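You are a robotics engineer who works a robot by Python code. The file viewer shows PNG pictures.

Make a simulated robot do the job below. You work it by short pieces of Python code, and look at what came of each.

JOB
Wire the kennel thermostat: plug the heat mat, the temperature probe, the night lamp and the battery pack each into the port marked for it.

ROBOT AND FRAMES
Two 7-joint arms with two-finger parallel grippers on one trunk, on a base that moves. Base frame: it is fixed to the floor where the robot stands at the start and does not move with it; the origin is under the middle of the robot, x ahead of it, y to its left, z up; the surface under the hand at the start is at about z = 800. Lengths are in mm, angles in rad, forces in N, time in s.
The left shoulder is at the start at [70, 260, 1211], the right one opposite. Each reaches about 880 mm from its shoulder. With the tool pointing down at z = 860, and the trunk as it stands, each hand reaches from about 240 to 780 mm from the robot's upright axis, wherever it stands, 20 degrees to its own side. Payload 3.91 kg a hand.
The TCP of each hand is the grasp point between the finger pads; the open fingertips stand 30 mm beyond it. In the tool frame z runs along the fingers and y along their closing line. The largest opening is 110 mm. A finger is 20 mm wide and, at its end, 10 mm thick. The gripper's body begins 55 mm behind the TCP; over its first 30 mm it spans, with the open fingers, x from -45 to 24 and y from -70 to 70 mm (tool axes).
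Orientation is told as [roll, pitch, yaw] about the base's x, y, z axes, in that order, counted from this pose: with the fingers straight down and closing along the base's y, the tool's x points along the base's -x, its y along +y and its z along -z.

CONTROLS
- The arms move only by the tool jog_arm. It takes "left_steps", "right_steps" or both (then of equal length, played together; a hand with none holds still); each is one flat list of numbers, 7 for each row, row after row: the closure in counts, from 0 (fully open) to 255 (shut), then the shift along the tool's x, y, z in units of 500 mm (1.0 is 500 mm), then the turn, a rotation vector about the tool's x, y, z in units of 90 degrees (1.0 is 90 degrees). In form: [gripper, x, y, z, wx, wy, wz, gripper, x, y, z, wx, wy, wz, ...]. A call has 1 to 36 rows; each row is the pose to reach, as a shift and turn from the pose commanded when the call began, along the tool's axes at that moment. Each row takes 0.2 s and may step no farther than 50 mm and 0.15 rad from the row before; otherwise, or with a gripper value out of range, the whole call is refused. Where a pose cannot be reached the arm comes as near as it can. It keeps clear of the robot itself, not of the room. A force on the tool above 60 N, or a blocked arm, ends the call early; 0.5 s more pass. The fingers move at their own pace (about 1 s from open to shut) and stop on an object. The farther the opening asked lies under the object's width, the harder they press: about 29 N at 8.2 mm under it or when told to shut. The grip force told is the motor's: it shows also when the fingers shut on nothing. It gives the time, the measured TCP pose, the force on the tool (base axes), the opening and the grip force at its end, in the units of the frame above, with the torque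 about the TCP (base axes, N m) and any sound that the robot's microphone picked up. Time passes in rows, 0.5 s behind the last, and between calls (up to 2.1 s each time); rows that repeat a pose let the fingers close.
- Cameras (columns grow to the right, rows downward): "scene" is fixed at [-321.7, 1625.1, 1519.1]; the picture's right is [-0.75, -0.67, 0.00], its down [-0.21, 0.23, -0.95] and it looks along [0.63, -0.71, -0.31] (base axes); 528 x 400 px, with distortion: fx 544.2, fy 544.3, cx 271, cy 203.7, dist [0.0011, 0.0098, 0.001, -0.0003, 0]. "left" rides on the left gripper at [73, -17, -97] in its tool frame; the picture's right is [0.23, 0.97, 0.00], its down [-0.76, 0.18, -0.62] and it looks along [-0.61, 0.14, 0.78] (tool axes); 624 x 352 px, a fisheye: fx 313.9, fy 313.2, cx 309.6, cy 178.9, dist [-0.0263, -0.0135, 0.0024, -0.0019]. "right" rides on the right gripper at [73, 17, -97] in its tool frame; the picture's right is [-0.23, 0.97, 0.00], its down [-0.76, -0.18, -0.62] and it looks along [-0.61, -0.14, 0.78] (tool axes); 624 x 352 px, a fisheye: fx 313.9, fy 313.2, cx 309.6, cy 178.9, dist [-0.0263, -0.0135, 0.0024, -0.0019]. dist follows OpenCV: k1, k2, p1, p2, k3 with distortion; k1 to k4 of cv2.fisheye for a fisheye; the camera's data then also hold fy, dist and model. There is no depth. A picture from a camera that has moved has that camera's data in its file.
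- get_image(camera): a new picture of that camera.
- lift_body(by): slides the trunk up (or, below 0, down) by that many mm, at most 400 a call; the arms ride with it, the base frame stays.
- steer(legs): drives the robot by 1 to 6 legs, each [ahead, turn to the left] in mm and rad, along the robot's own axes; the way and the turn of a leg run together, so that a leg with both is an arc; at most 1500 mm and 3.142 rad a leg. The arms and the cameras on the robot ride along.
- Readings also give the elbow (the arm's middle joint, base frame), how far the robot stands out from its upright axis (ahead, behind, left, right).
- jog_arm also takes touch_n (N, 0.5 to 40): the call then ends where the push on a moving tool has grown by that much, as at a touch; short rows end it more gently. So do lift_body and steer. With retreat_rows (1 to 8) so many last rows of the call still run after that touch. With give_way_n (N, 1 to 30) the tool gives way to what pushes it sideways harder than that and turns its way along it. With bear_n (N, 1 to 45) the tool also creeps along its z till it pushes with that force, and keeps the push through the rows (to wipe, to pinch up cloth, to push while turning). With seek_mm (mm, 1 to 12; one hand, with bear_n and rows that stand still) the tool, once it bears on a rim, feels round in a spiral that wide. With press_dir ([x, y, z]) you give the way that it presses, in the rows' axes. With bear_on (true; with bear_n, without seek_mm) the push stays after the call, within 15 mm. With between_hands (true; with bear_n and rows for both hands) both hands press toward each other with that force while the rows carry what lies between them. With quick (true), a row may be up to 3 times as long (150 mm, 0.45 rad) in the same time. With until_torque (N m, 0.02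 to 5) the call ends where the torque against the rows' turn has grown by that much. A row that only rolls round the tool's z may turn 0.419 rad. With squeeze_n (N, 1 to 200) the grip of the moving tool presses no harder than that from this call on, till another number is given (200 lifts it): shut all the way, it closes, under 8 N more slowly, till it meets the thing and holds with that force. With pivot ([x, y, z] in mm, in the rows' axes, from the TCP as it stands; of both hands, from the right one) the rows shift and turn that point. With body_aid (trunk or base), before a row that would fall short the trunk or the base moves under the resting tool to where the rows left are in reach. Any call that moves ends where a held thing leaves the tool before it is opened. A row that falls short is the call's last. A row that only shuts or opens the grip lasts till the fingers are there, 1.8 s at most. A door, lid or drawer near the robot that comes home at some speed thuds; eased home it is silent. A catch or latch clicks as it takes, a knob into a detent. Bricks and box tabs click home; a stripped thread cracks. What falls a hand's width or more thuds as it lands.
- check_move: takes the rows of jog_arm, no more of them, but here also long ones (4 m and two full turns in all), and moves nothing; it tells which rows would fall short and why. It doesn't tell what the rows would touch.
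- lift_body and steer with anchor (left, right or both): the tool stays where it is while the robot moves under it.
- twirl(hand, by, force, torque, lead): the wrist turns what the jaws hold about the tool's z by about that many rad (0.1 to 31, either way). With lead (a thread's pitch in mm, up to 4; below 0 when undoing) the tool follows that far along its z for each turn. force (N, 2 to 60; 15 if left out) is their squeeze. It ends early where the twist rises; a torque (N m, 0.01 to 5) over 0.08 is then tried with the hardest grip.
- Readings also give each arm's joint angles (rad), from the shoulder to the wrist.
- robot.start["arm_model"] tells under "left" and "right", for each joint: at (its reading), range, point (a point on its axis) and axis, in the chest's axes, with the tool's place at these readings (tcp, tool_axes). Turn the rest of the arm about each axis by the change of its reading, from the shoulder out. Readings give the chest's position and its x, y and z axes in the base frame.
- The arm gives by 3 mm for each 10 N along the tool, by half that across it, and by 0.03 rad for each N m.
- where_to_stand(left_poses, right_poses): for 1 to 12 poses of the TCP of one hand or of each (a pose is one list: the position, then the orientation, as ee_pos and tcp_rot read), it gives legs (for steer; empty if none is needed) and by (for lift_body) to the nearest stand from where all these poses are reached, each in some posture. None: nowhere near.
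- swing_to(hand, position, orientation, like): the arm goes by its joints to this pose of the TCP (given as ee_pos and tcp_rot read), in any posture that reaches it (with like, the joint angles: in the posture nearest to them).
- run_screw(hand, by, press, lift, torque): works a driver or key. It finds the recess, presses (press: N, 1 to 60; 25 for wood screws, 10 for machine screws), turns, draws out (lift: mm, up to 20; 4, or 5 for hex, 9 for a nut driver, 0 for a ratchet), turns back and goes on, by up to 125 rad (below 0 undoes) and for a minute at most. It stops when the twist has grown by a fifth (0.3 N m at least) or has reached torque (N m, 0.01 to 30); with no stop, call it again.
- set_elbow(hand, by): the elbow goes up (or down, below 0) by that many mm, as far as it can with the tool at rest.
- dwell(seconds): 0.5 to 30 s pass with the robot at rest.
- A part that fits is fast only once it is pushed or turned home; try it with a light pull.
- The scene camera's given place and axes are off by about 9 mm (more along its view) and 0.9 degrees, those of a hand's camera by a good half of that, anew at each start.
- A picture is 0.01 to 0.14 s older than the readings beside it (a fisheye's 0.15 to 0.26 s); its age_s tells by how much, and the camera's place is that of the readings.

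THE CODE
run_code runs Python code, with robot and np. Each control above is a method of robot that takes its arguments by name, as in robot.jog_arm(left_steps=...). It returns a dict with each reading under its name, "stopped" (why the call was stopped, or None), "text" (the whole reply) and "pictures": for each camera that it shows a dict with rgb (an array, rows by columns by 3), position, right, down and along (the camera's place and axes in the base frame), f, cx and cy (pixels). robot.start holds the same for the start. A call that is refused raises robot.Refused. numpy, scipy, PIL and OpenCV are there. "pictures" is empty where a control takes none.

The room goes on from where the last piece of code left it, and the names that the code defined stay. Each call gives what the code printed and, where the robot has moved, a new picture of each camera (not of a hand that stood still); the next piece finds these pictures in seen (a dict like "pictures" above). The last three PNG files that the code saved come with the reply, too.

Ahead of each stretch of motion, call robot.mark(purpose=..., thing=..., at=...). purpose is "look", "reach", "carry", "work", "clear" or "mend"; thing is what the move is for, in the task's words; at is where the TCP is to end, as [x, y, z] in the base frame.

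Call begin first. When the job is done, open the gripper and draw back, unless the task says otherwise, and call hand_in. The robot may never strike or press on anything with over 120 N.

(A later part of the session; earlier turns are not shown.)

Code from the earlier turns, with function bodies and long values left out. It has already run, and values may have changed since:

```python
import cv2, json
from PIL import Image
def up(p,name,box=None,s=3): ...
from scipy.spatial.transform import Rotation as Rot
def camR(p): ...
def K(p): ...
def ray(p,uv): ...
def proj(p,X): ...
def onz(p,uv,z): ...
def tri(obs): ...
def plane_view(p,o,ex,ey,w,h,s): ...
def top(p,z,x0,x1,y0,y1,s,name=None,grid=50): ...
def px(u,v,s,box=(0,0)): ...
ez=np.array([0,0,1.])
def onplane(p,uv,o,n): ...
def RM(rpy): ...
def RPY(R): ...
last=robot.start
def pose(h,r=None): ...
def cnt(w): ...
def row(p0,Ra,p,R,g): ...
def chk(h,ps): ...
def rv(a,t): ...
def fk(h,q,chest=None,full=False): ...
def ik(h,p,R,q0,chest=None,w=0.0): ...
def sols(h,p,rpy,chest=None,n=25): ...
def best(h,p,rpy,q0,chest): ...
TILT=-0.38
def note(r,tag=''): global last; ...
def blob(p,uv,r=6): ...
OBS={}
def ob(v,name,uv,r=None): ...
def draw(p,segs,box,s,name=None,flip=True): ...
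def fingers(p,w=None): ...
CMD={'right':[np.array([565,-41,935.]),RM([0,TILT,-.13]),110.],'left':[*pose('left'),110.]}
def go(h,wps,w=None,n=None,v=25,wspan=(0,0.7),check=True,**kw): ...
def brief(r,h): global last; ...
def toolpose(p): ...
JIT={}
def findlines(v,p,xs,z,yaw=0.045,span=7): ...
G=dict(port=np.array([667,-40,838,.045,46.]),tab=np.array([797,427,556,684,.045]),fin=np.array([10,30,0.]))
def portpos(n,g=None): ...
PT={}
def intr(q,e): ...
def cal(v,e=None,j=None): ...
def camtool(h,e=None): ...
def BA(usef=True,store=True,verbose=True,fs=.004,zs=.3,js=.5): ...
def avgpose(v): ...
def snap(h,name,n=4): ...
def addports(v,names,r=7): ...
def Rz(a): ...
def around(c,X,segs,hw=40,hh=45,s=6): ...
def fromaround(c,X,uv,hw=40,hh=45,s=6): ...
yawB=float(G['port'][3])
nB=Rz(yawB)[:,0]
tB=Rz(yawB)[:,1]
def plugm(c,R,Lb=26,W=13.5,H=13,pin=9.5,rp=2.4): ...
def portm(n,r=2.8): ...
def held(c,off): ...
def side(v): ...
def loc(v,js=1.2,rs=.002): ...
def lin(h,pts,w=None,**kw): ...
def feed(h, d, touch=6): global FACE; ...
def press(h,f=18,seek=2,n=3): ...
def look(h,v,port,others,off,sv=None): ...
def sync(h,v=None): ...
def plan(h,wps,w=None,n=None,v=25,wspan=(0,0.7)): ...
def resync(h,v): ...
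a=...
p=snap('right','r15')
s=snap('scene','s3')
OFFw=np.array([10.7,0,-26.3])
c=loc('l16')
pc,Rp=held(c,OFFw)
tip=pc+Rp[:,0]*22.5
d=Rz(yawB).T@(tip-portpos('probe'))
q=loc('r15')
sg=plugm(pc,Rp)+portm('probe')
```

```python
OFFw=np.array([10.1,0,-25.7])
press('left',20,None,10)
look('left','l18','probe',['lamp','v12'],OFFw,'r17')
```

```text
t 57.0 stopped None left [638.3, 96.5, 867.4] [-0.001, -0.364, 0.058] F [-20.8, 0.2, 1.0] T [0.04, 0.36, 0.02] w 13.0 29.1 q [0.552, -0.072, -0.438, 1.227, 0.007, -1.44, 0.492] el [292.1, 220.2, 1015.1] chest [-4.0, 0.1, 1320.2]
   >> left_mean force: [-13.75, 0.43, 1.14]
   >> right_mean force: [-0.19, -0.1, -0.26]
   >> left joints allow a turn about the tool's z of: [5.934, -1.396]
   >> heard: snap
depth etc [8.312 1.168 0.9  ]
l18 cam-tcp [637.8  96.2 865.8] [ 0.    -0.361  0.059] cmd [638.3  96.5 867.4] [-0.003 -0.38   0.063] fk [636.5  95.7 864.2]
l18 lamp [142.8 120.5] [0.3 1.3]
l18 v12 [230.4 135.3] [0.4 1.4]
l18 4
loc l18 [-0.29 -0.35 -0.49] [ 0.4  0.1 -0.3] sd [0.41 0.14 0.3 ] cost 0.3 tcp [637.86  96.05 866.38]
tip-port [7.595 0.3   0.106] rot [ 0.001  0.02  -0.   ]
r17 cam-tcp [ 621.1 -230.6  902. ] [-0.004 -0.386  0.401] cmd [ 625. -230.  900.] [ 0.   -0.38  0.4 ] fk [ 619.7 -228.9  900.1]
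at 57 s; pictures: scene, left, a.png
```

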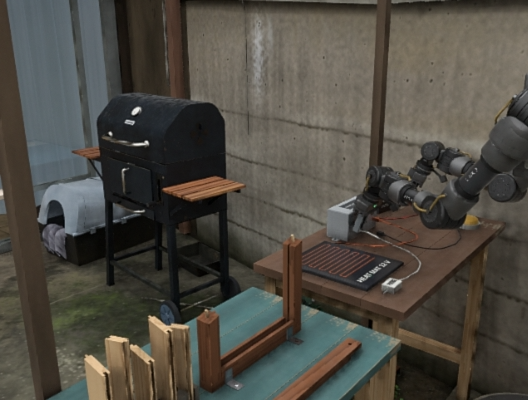

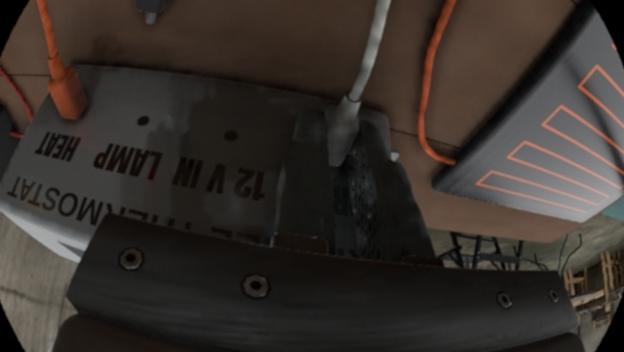

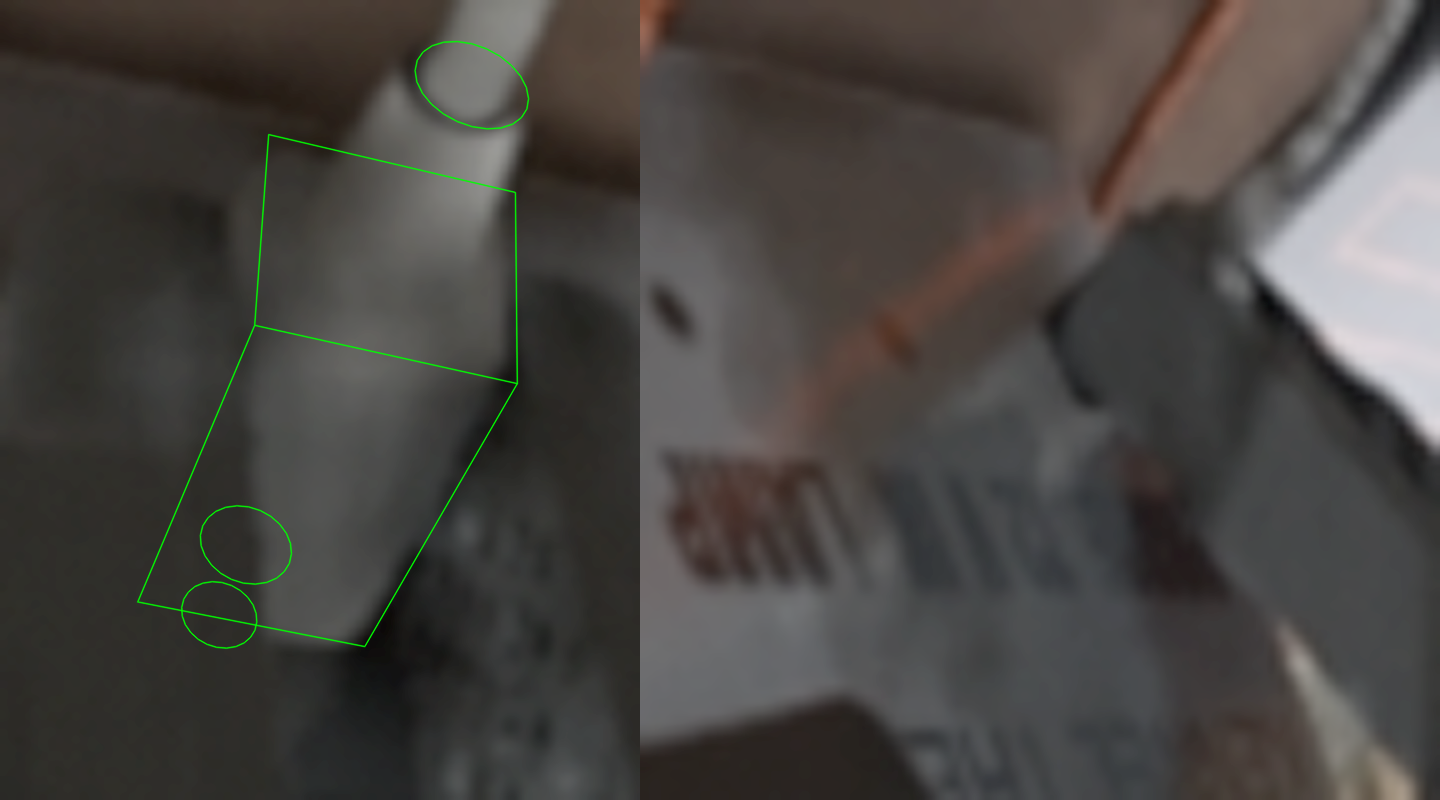

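```python
def pull(h,d):
    r=lin(h,[CMD[h][0]-nB*d*s for s in(.3,.6,.85,1,1,1)])
    F=np.array(r[h+'_mean force']); CMD[h][0]=pose(h)[0]-F/2.5
pull('left',10.2)
look('left','l19','probe',['lamp','v12'],OFFw,'r18')
top(cal('l13'),813,560,660,-50,50,8,'c.png',grid=10)
print(onz(cal('l16'),px(388,145,2.5),807.8),PT['blk_tip'])
```

```text
t 58.3 stopped None left [637.9, 96.6, 867.0] [-0.003, -0.377, 0.062] F [2.4, 1.4, -2.1] T [0.0, 0.01, 0.02] w 13.0 28.7 q [0.536, -0.061, -0.454, 1.262, 0.016, -1.438, 0.499] el [286.8, 224.7, 1013.2] chest [0.4, 0.4, 1319.5]
   >> left_mean force: [1.6, 1.17, -1.7]
   >> right_mean force: [0.05, 0.07, -0.18]
   >> left joints allow a turn about the tool's z of: [5.934, -1.571]
l19 cam-tcp [637.8  97.9 865.1] [-0.004 -0.378  0.062] cmd [637.3  96.1 867.7] [-0.003 -0.38   0.063] fk [637.3  96.1 865.2]
l19 lamp [142.9 120. ] [0.8 2. ]
l19 v12 [230.5 135.1] [1.2 2. ]
l19 5
loc l19 [-0.21 -0.8  -0.71] [ 1.3  0.2 -1.1] sd [0.4  0.14 0.3 ] cost 0.9 tcp [637.45  96.09 865.88]
tip-port [7.631 0.303 0.159] rot [-0.003  0.003  0.   ]
r18 cam-tcp [ 624.6 -229.   900.3] [-0.001 -0.383  0.4  ] cmd [ 625. -230.  900.] [ 0.   -0.38  0.4 ] fk [ 624.1 -228.6  899.4]
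[631.748  -2.054 807.8  ] [630.92   -2.363 808.02 ]
at 58 s; pictures: scene, right, a.png, c.png
```

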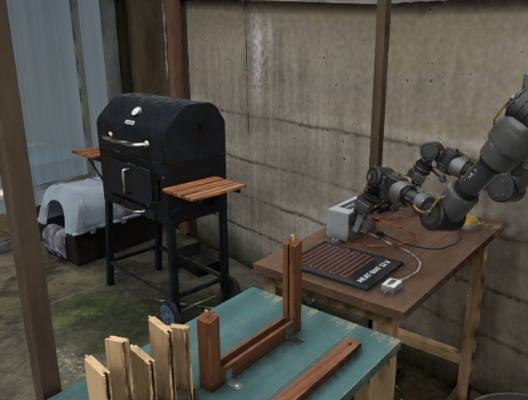

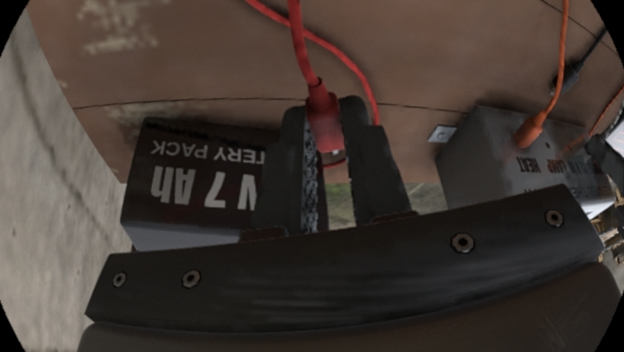

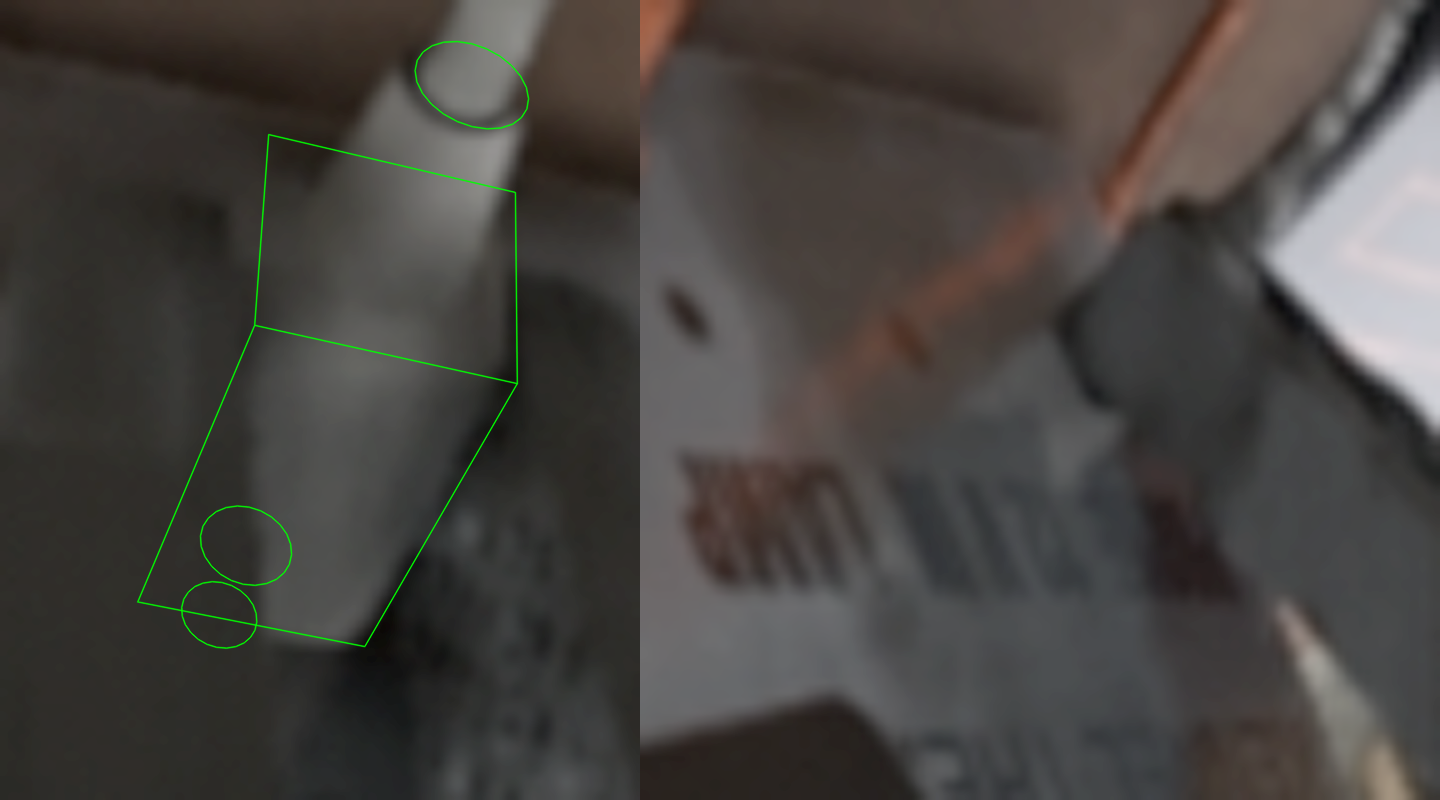

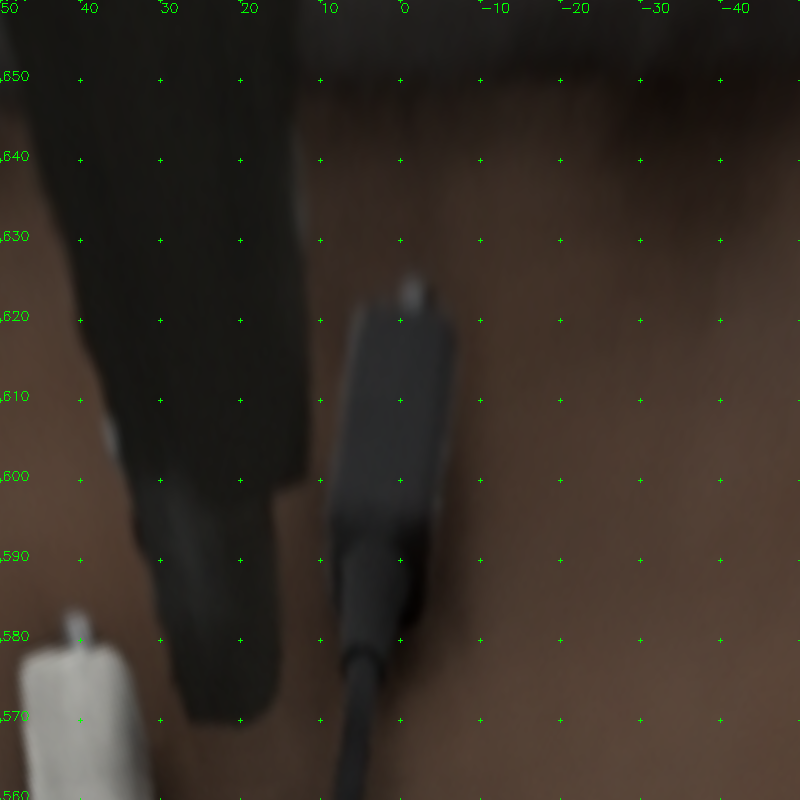

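```python
r=lin('left',[CMD['left'][0]-nB*1.1-ez*.5]*3)
F=np.array(r['left_mean force'])
d=look('left','l20','probe',['lamp','v12'],OFFw)
if F[0]>2.8 and d[0]>7:
    N=cal('l20')['tcp'];CMD['left'][0]=N-F/2.5
    robot.mark(purpose='clear',thing='temperature probe plug',at=[626,95,902])
    lin('left',[N]*2,w=26)
    p=snap('left','l21');a=around(cal('l21'),portpos('probe')-nB*12,[],40,50,8)
    robot.mark(purpose='reach',thing='night lamp plug',at=[595,2.8,856])
    go('left',[([626,95,902],None),([598,12,896],[0,TILT,-.12]),([595,2.8,856],[0,TILT,-.135])],v=28)
    p=snap('left','l22');up(p,'b.png',None,2.5)
    q=snap('right','r19');JIT['r19']=JIT['r7']
    Image.fromarray(np.hstack([a,around(cal('r19'),portpos('probe')-nB*10,[],40,40,10)])).save('a.png')
    up(snap('scene','s4'),'c.png',(270,170,520,310),5)
```

```text
t 59.0 stopped None left [637.5, 95.2, 866.2] [-0.005, -0.384, 0.065] F [4.4, 1.9, 0.2] T [0.06, -0.11, 0.05] w 13.0 28.9 q [0.534, -0.058, -0.459, 1.267, 0.019, -1.435, 0.501] el [285.4, 223.8, 1011.1] chest [0.6, 0.5, 1319.5]
   >> left_mean force: [4.65, 2.02, -0.44]
   >> right_mean force: [-0.16, 0.14, -0.54]
   >> left joints allow a turn about the tool's z of: [6.109, -1.571]
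l20 cam-tcp [637.4  96.2 865.8] [-0.004 -0.382  0.062] cmd [636.2  96.1 867.2] [-0.003 -0.38   0.063] fk [637.4  96.4 865.4]
l20 lamp [143.  119.8] [-1.1  0.6]
l20 v12 [230.6 135.1] [-0.7  0.7]
l20 5
loc l20 [ 0.49  0.19 -0.79] [ 0.4  0.1 -0. ] sd [0.4  0.14 0.29] cost 0.5 tcp [637.52  96.   865.6 ]
tip-port [7.825 0.195 0.038] rot [-0.004 -0.002  0.001]
t 59.8 stopped None left [636.7, 96.7, 865.7] [-0.005, -0.381, 0.064] F [0.4, 0.5, -0.4] T [-0.01, 0.0, 0.01] w 25.8 0.0 q [0.534, -0.059, -0.454, 1.264, 0.016, -1.436, 0.499] el [283.7, 226.7, 1007.4] chest [-0.1, 0.4, 1319.5]
   >> left joints allow a turn about the tool's z of: [5.934, -1.571]
l21 cam-tcp [635.9  98.1 865.3] [-0.002 -0.378  0.063] cmd [637.5  96.  865.6] [-0.003 -0.38   0.063] fk [636.6  97.  864.6]
t 62.0 stopped None left [594.9, 3.7, 856.6] [0.0, -0.372, -0.129] F [0.7, 0.0, 0.0] T [0.03, 0.02, 0.03] w 25.8 0.1 q [0.503, -0.141, -0.602, 1.26, -0.002, -1.422, 0.492] el [272.7, 190.0, 1004.8] chest [-0.1, -0.3, 1321.0]
   >> left joints allow a turn about the tool's z of: [5.934, -0.698]
l22 cam-tcp [593.9   3.9 854.5] [-0.    -0.369 -0.13 ] cmd [595.    2.8 856. ] [ 0.    -0.38  -0.135] fk [594.5   2.6 855.9]
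r19 cam-tcp [ 624.1 -229.   900.4] [-0.001 -0.383  0.4  ] cmd [ 625. -230.  900.] [ 0.   -0.38  0.4 ] fk [ 623.6 -229.3  900.9]
at 62 s; pictures: scene, left, b.png, a.png, c.png
```

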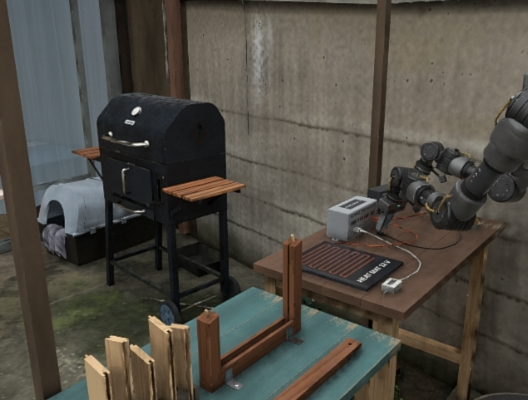

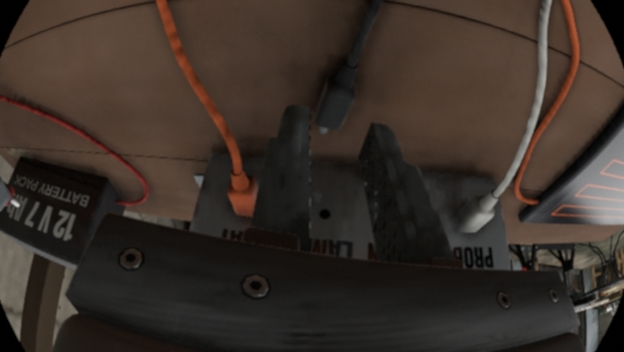

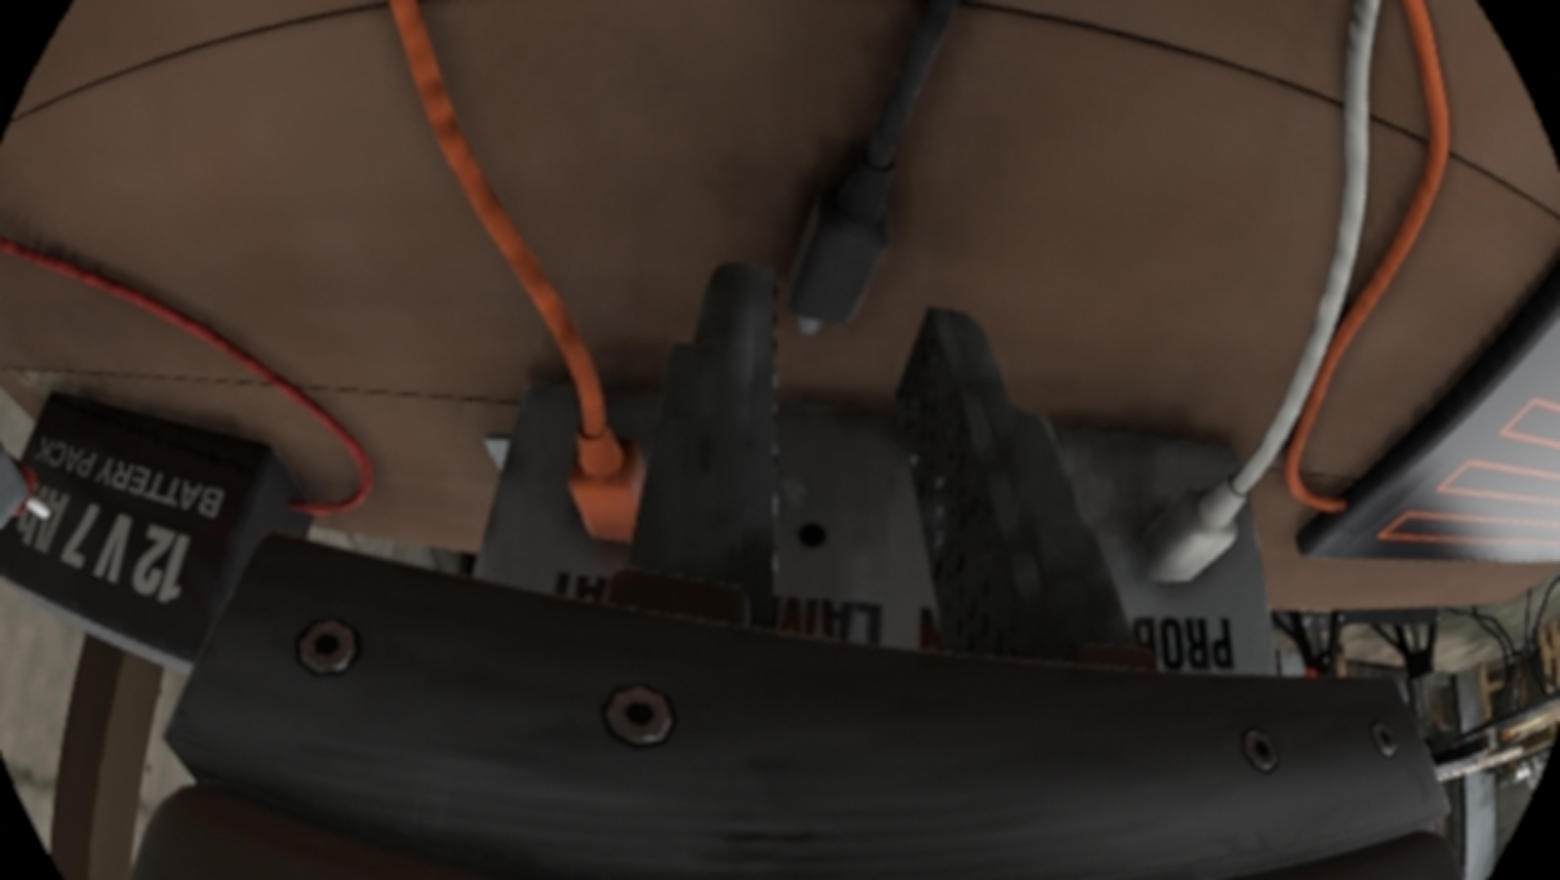

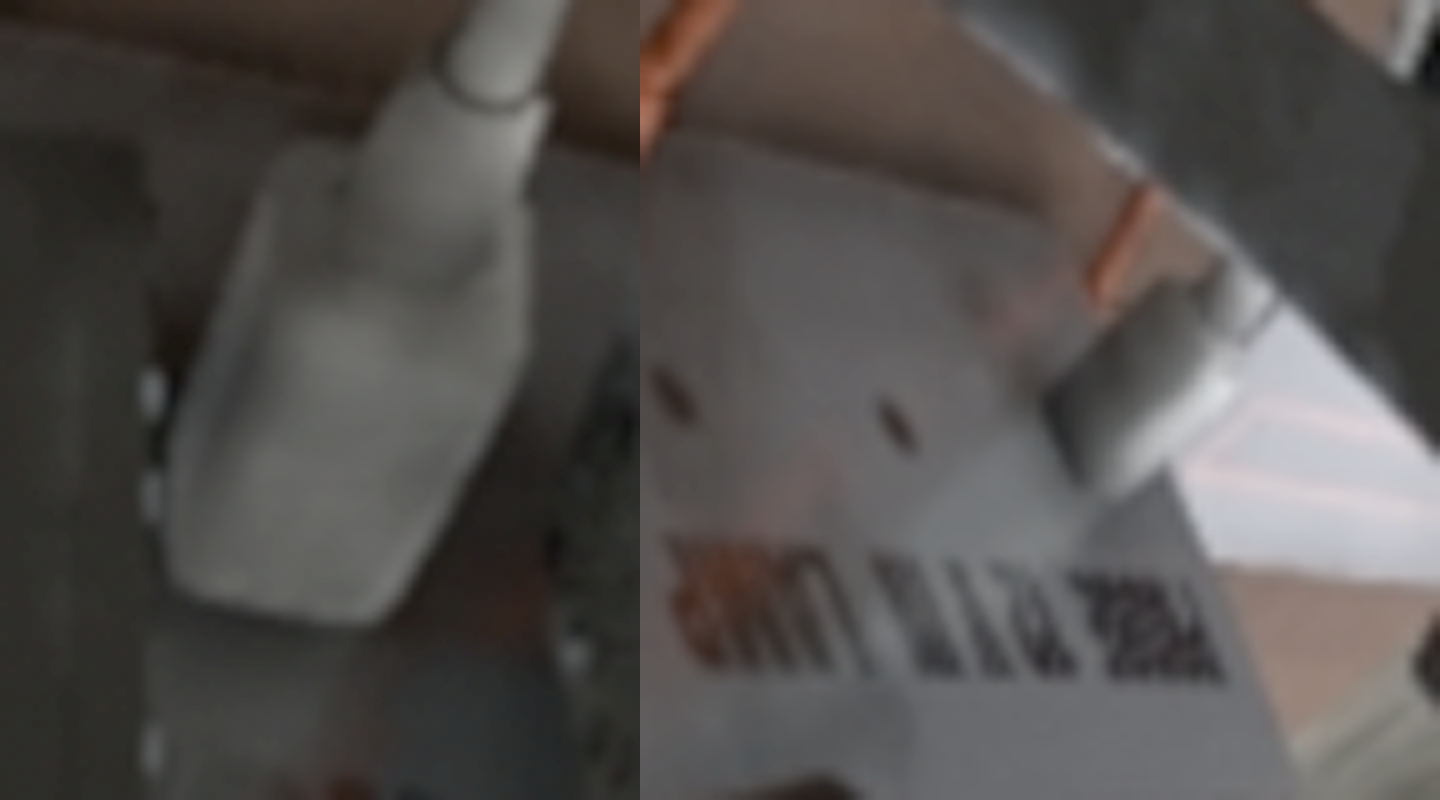

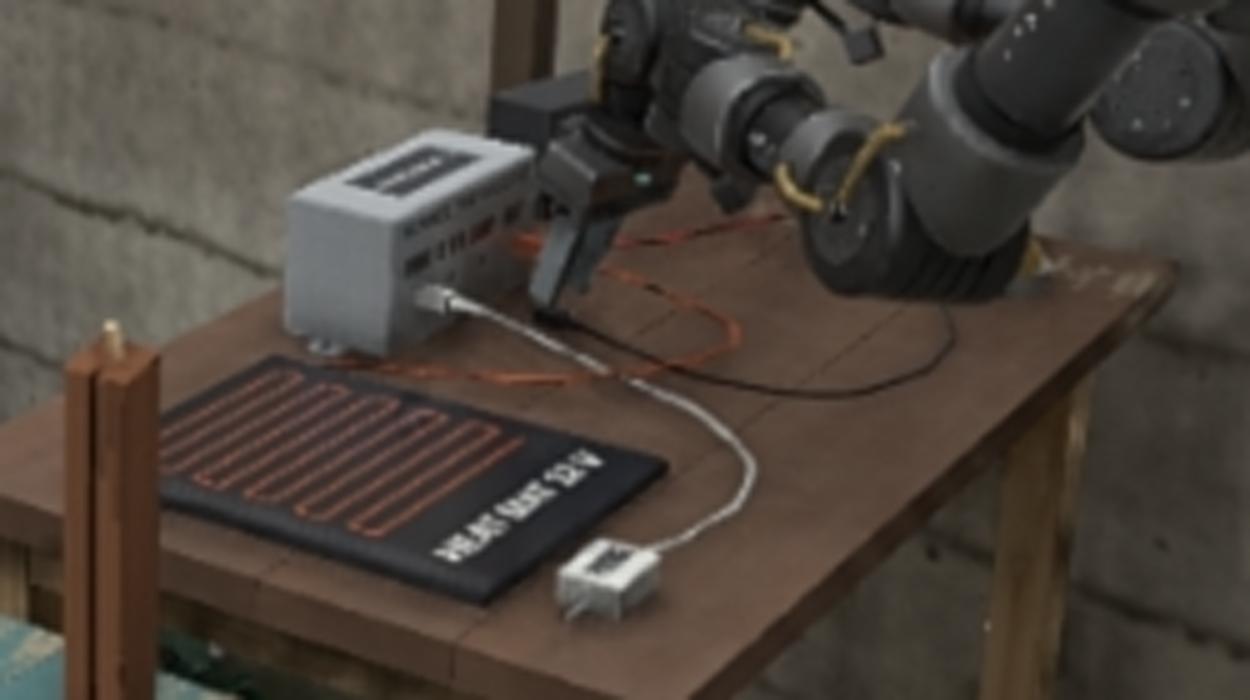

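```python
resync('left','l22');addports('l22',['lamp'],9);ob('l22','br1',px(484,437,2.5));c=loc('l22');print(RPY(c['R']))
cb=np.array([608.4,1.0,806.9])
sg=plugm(cb,Rz(-.135))
Image.fromarray(np.hstack([around(c,cb-[5,0,0],sg,35,50,7),around(cal('l6'),cb,sg,45,50,7),around(cal('l16'),cb,sg,30,50,7)])).save('a.png')
```

```text
l22 lamp [324.4 213.7] [ 1.7 -2.1]
l22 28
loc l22 [ 1.06 -0.76  1.04] [ 1.3  0.3 -1. ] sd [0.15 0.15 0.24] cost 2.2 tcp [595.47   3.06 856.58]
[ 0.001 -0.369 -0.132]
at 62 s; pictures: a.png
```

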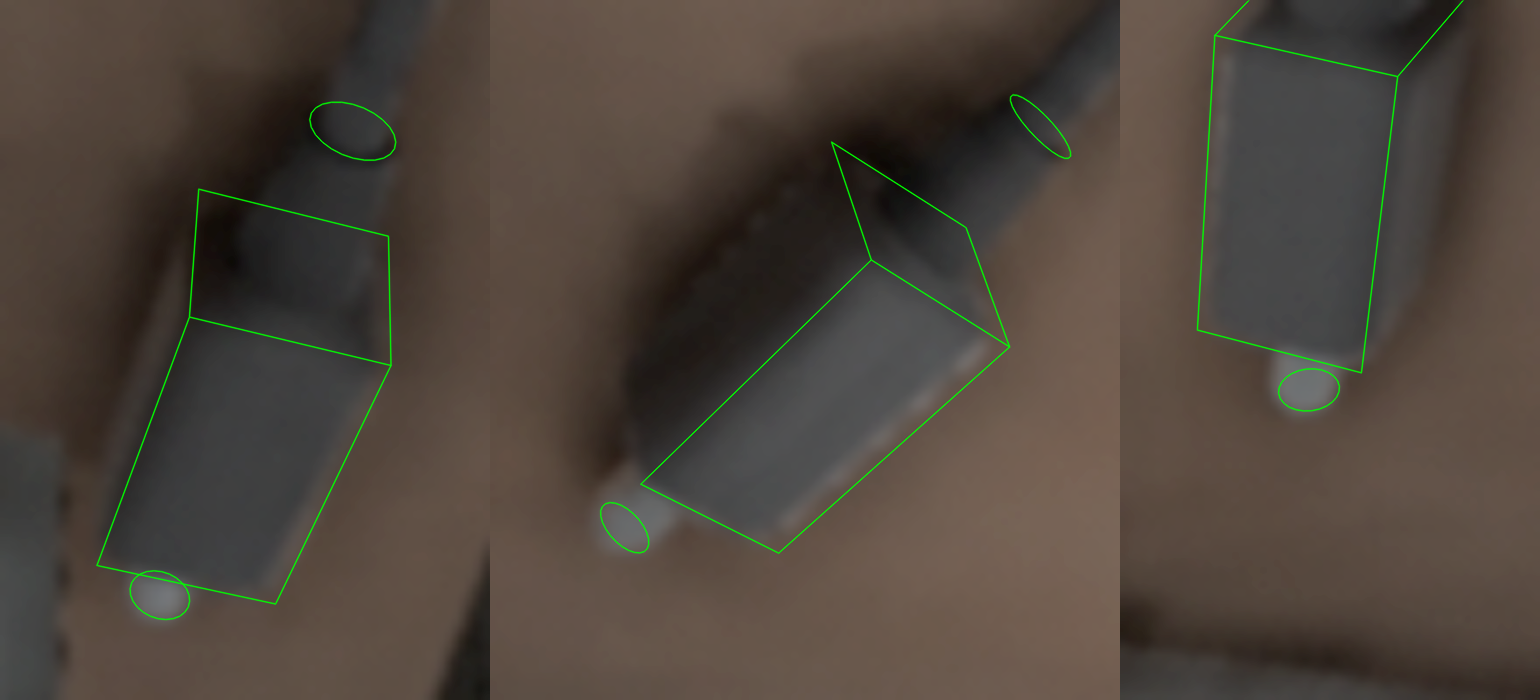

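```python
CMD['left'][0]=np.array([595.2,3.1,856.4])
robot.mark(purpose='reach',thing='night lamp plug',at=[597.3,2.3,831.6])
go('left',[([597.3,2.3,831.6],None)],n=5,touch_n=2.5)
p=snap('left','l23');a=draw(p,[],(290,80,380,180),5)
if abs(last['left_ee_pos'][2]-831.6)<2:
    go('left',[(CMD['left'][0],None)],w=0,n=2)
    p=snap('left','l24');a=np.hstack([a,draw(p,[],(290,80,380,180),5)])
    if 11<last['left_grip_width']<15 and last['left_gripper_force']>20:
        T=portpos('lamp')-nB*(34+14)+ez*24.8
        robot.mark(purpose='carry',thing='night lamp plug',at=T.tolist())
        go('left',[([602,2,855],[0,TILT,-.02]),(T,[0,TILT,yawB])],n=7)
        p=snap('left','l25');up(p,'a.png',None,2.5)
        a=np.hstack([a,draw(p,[],(290,80,380,180),5)])
Image.fromarray(np.clip(a*1.6,0,255).astype(np.uint8)).save('b.png')
p=snap('right','r20');s=snap('scene','s5')
Image.fromarray(np.vstack([draw(p,[],(384,40,624,200),5),draw(s,[],(270,180,510,300),5)])).save('c.png')
```

```text
t 63.6 stopped None left [596.8, 1.8, 831.5] [0.0, -0.373, -0.129] F [0.2, 0.0, 2.2] T [0.02, 0.02, -0.03] w 25.9 0.1 q [0.504, -0.145, -0.613, 1.178, 0.005, -1.344, 0.497] el [270.7, 189.4, 1006.3] chest [-0.3, -0.4, 1321.0]
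   >> left joints allow a turn about the tool's z of: [5.934, -0.349]
l23 cam-tcp [595.7   2.6 831.7] [-0.002 -0.371 -0.129] cmd [597.3   2.3 831.6] [ 0.    -0.38  -0.135] fk [595.8   1.4 831.6]
t 64.6 stopped None left [596.9, 1.7, 831.5] [0.001, -0.373, -0.129] F [0.7, 0.4, 1.1] T [0.0, -0.04, 0.03] w 13.1 29.2 q [0.504, -0.145, -0.614, 1.18, 0.007, -1.344, 0.497] el [270.7, 189.4, 1006.3] chest [-0.1, -0.4, 1321.0]
   >> left_mean force: [0.19, 0.42, 0.85]
   >> right_mean force: [-0.13, -0.09, -0.11]
   >> left joints allow a turn about the tool's z of: [5.934, -0.349]
l24 cam-tcp [595.8   2.6 831.7] [-0.001 -0.372 -0.129] cmd [597.3   2.3 831.6] [ 0.    -0.38  -0.135] fk [596.2   1.  832.4]
t 66.4 stopped None left [619.8, 2.5, 864.2] [0.005, -0.381, 0.063] F [0.1, -1.1, -1.3] T [0.02, -0.01, -0.02] w 13.1 28.8 q [0.593, -0.169, -0.661, 1.134, 0.127, -1.422, 0.611] el [294.6, 175.2, 1028.2] chest [-0.1, -0.4, 1321.0]
   >> left joints allow a turn about the tool's z of: [6.109, -0.524]
l25 cam-tcp [620.6   2.7 864.7] [ 0.005 -0.377  0.061] cmd [619.9   2.3 864.7] [ 0.   -0.38  0.06] fk [619.4   1.7 864.7]
r20 cam-tcp [ 624.1 -229.2  900.5] [-0.001 -0.383  0.4  ] cmd [ 625. -230.  900.] [ 0.   -0.38  0.4 ] fk [ 623.6 -229.4  900.9]
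at 66 s; pictures: scene, left, a.png, b.png, c.png
```

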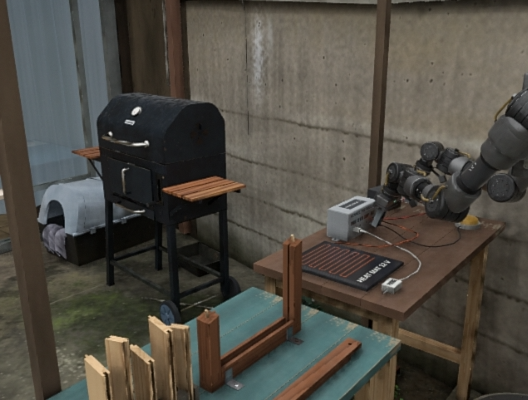

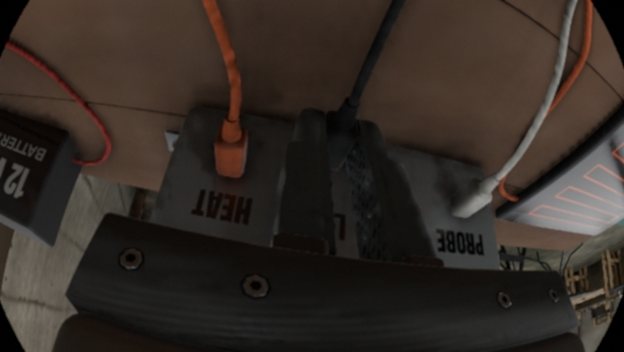

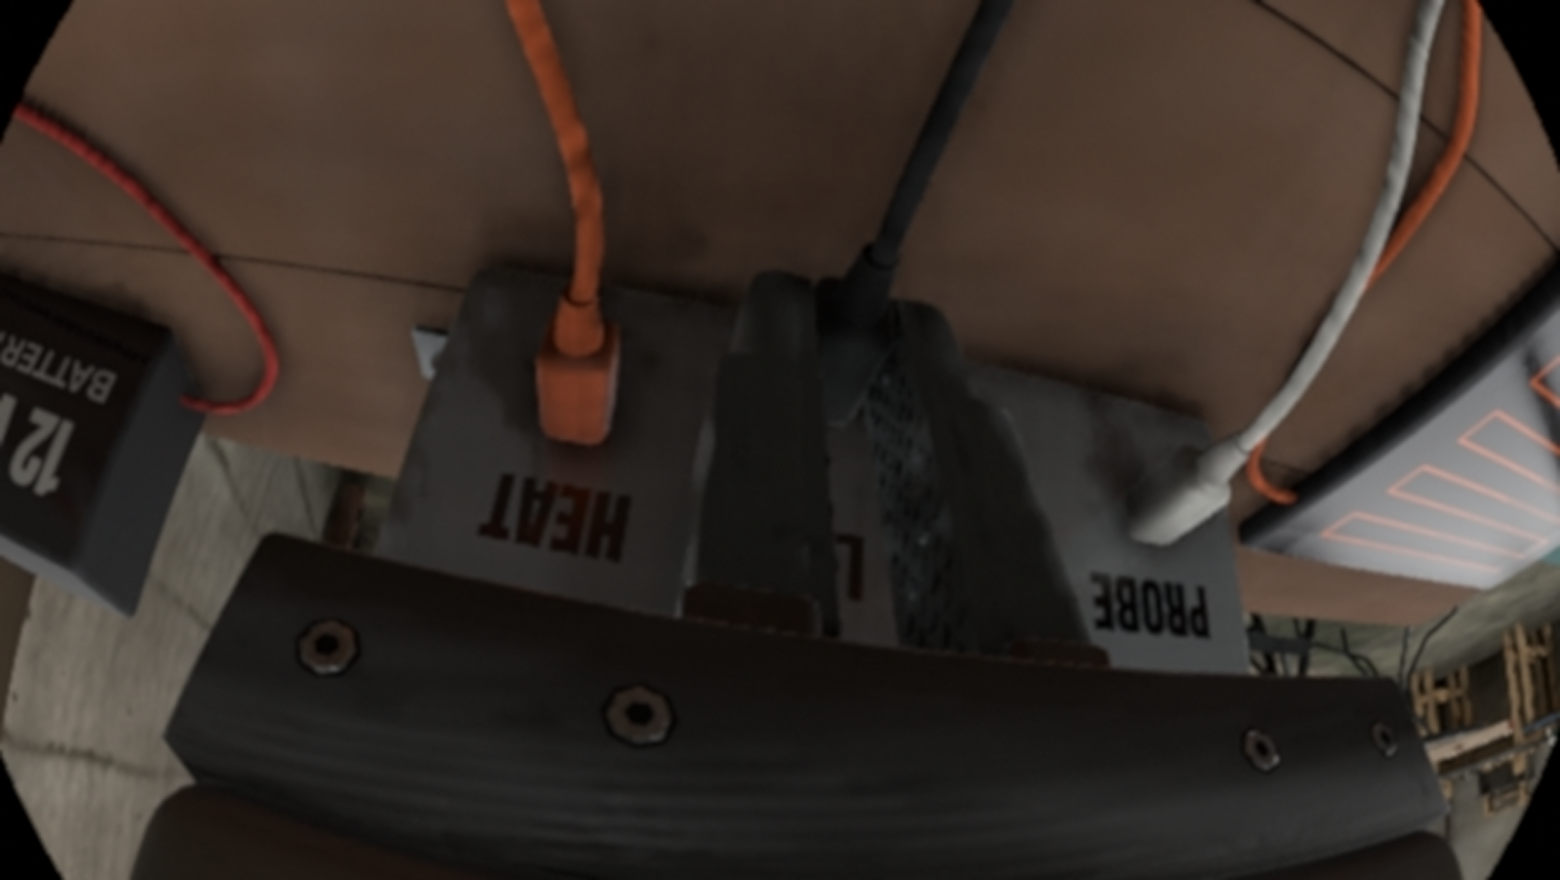

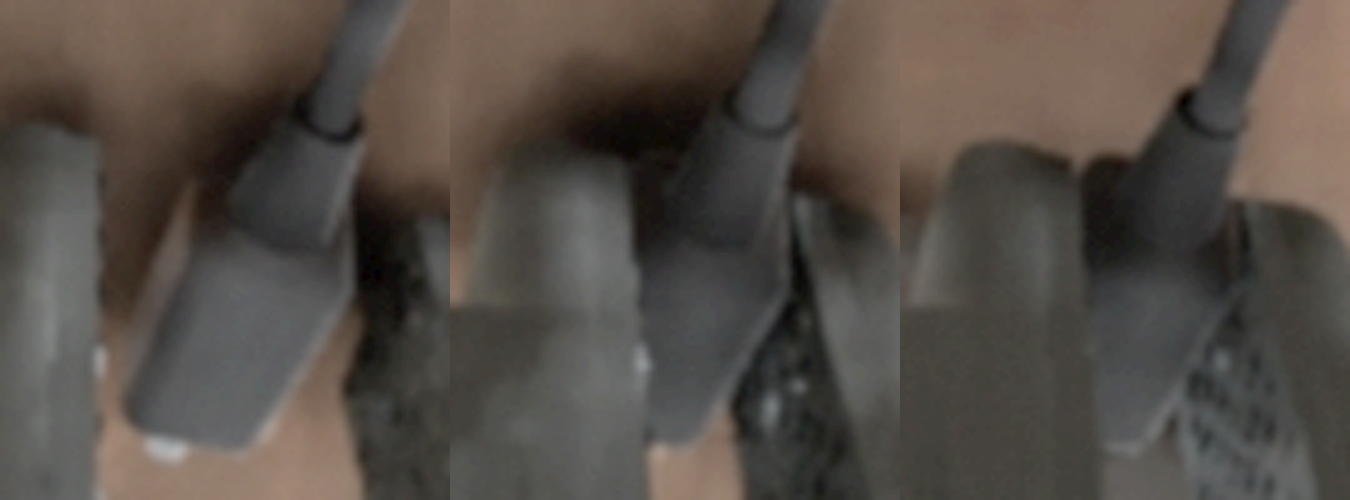

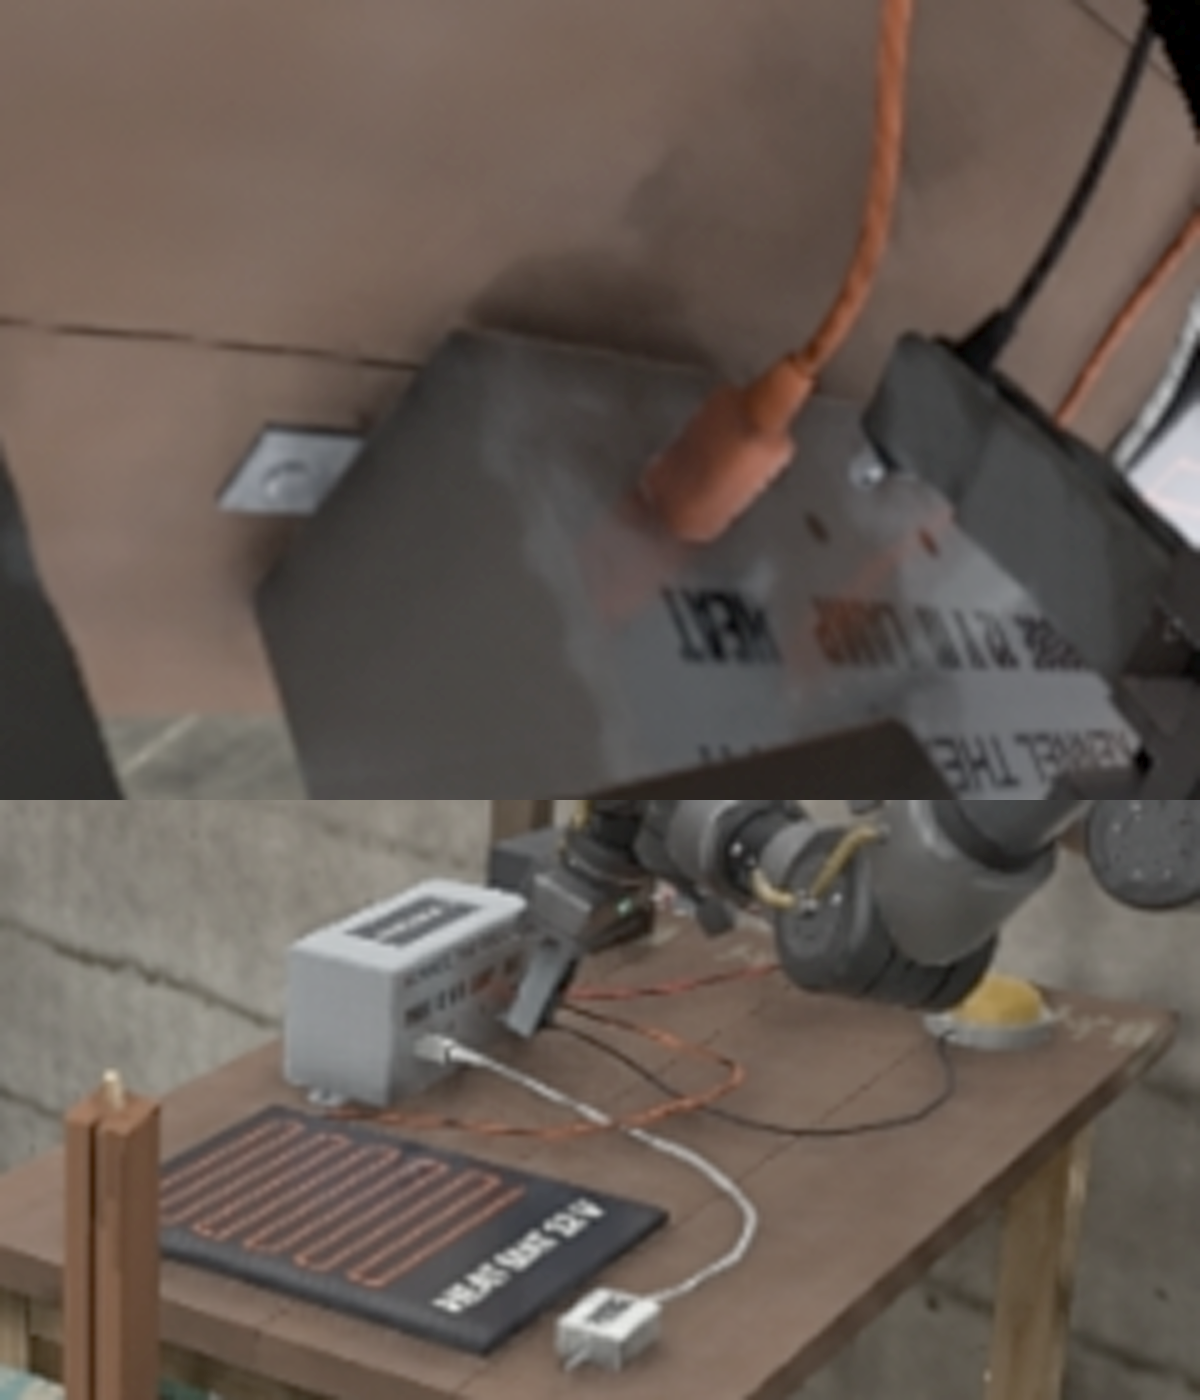

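```python
from scipy.ndimage import gaussian_filter
def facepatch(c,X,w,h,s=5):
    im=plane_view(c,X+tB*w/2+ez*h/2,-tB,-ez,w,h,s).astype(np.float32)[...,1:].mean(2)
    im=np.log(im+5); return (gaussian_filter(im,2)-gaussian_filter(im,14)).astype(np.float32)
def addlabel(v,n,ref,w=34):
    X=portpos(n)+ez*23.5; c=cal(v)
    a=facepatch(cal(ref),X,w+8,30)[20:-20,20:-20];b=facepatch(c,X,w+8,30)
    m=cv2.matchTemplate(b,a,cv2.TM_CCOEFF_NORMED); i,j=np.unravel_index(m[1:-1,1:-1].argmax(),m[1:-1,1:-1].shape);i+=1;j+=1
    sub=lambda l,c_,r:0.5*(l-r)/(l-2*c_+r)
    di=(i+sub(*m[i-1:i+2,j])-20)/5;dj=(j+sub(*m[i,j-1:j+2])-20)/5
    for k in range(4):
        PT['lab%s%d'%(n,k)]=X; OBS[v,'lab%s%d'%(n,k)]=proj(c,X-tB*dj-ez*di)
    print(v,n,'ncc',m.max().round(2),'shift',round(dj,2),round(di,2))
addlabel('l25','heat','l16',30);addlabel('l25','probe','l6',36);findlines('l25',cal('l25'),G['tab'][1:4],G['tab'][0]);c=loc('l25')
OFFb=np.array([11.3,0,-24.7])
pc,Rp=held(c,OFFb);tip=pc+Rp[:,0]*22.5;d=Rz(yawB).T@(tip-portpos('lamp'));print('tip-port',d,Rot.from_matrix(Rz(yawB).T@Rp).as_rotvec())
addports('r20',['lamp'],5);q=loc('r20')
sg=plugm(pc,Rp)+portm('lamp')
Image.fromarray(np.hstack([np.clip(around(c,pc,sg,40,50,8)*1.6,0,255).astype(np.uint8),around(q,tip,sg,20,20,20)])).save('a.png')
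c3=cal('l23');Image.fromarray(np.clip(around(c3,held(c3,OFFb)[0],plugm(*held(c3,OFFb+[0,1,0])),40,50,8)*1.6,0,255).astype(np.uint8)).save('b.png')
```

```text
l25 heat ncc 0.96 shift -1.15 -1.52
l25 probe ncc 0.93 shift 0.05 -1.65
l25 16
loc l25 [-1.28 -1.03 -1.03] [-0.1  0.8 -0.7] sd [0.24 0.18 0.2 ] cost 1.7 tcp [618.82   1.48 863.52]
tip-port [-15.405  -0.586  -1.227] [0.005 0.003 0.003]
r20 lamp [546.9 145.2] [-0.1  1. ]
r20 21
loc r20 [-0.21 -0.54  0.18] [-2.3 -0.9  3. ] sd [0.55 0.72 0.55] cost 14.4 tcp [ 624.59 -230.43  900.27]
at 66 s; pictures: a.png, b.png
```

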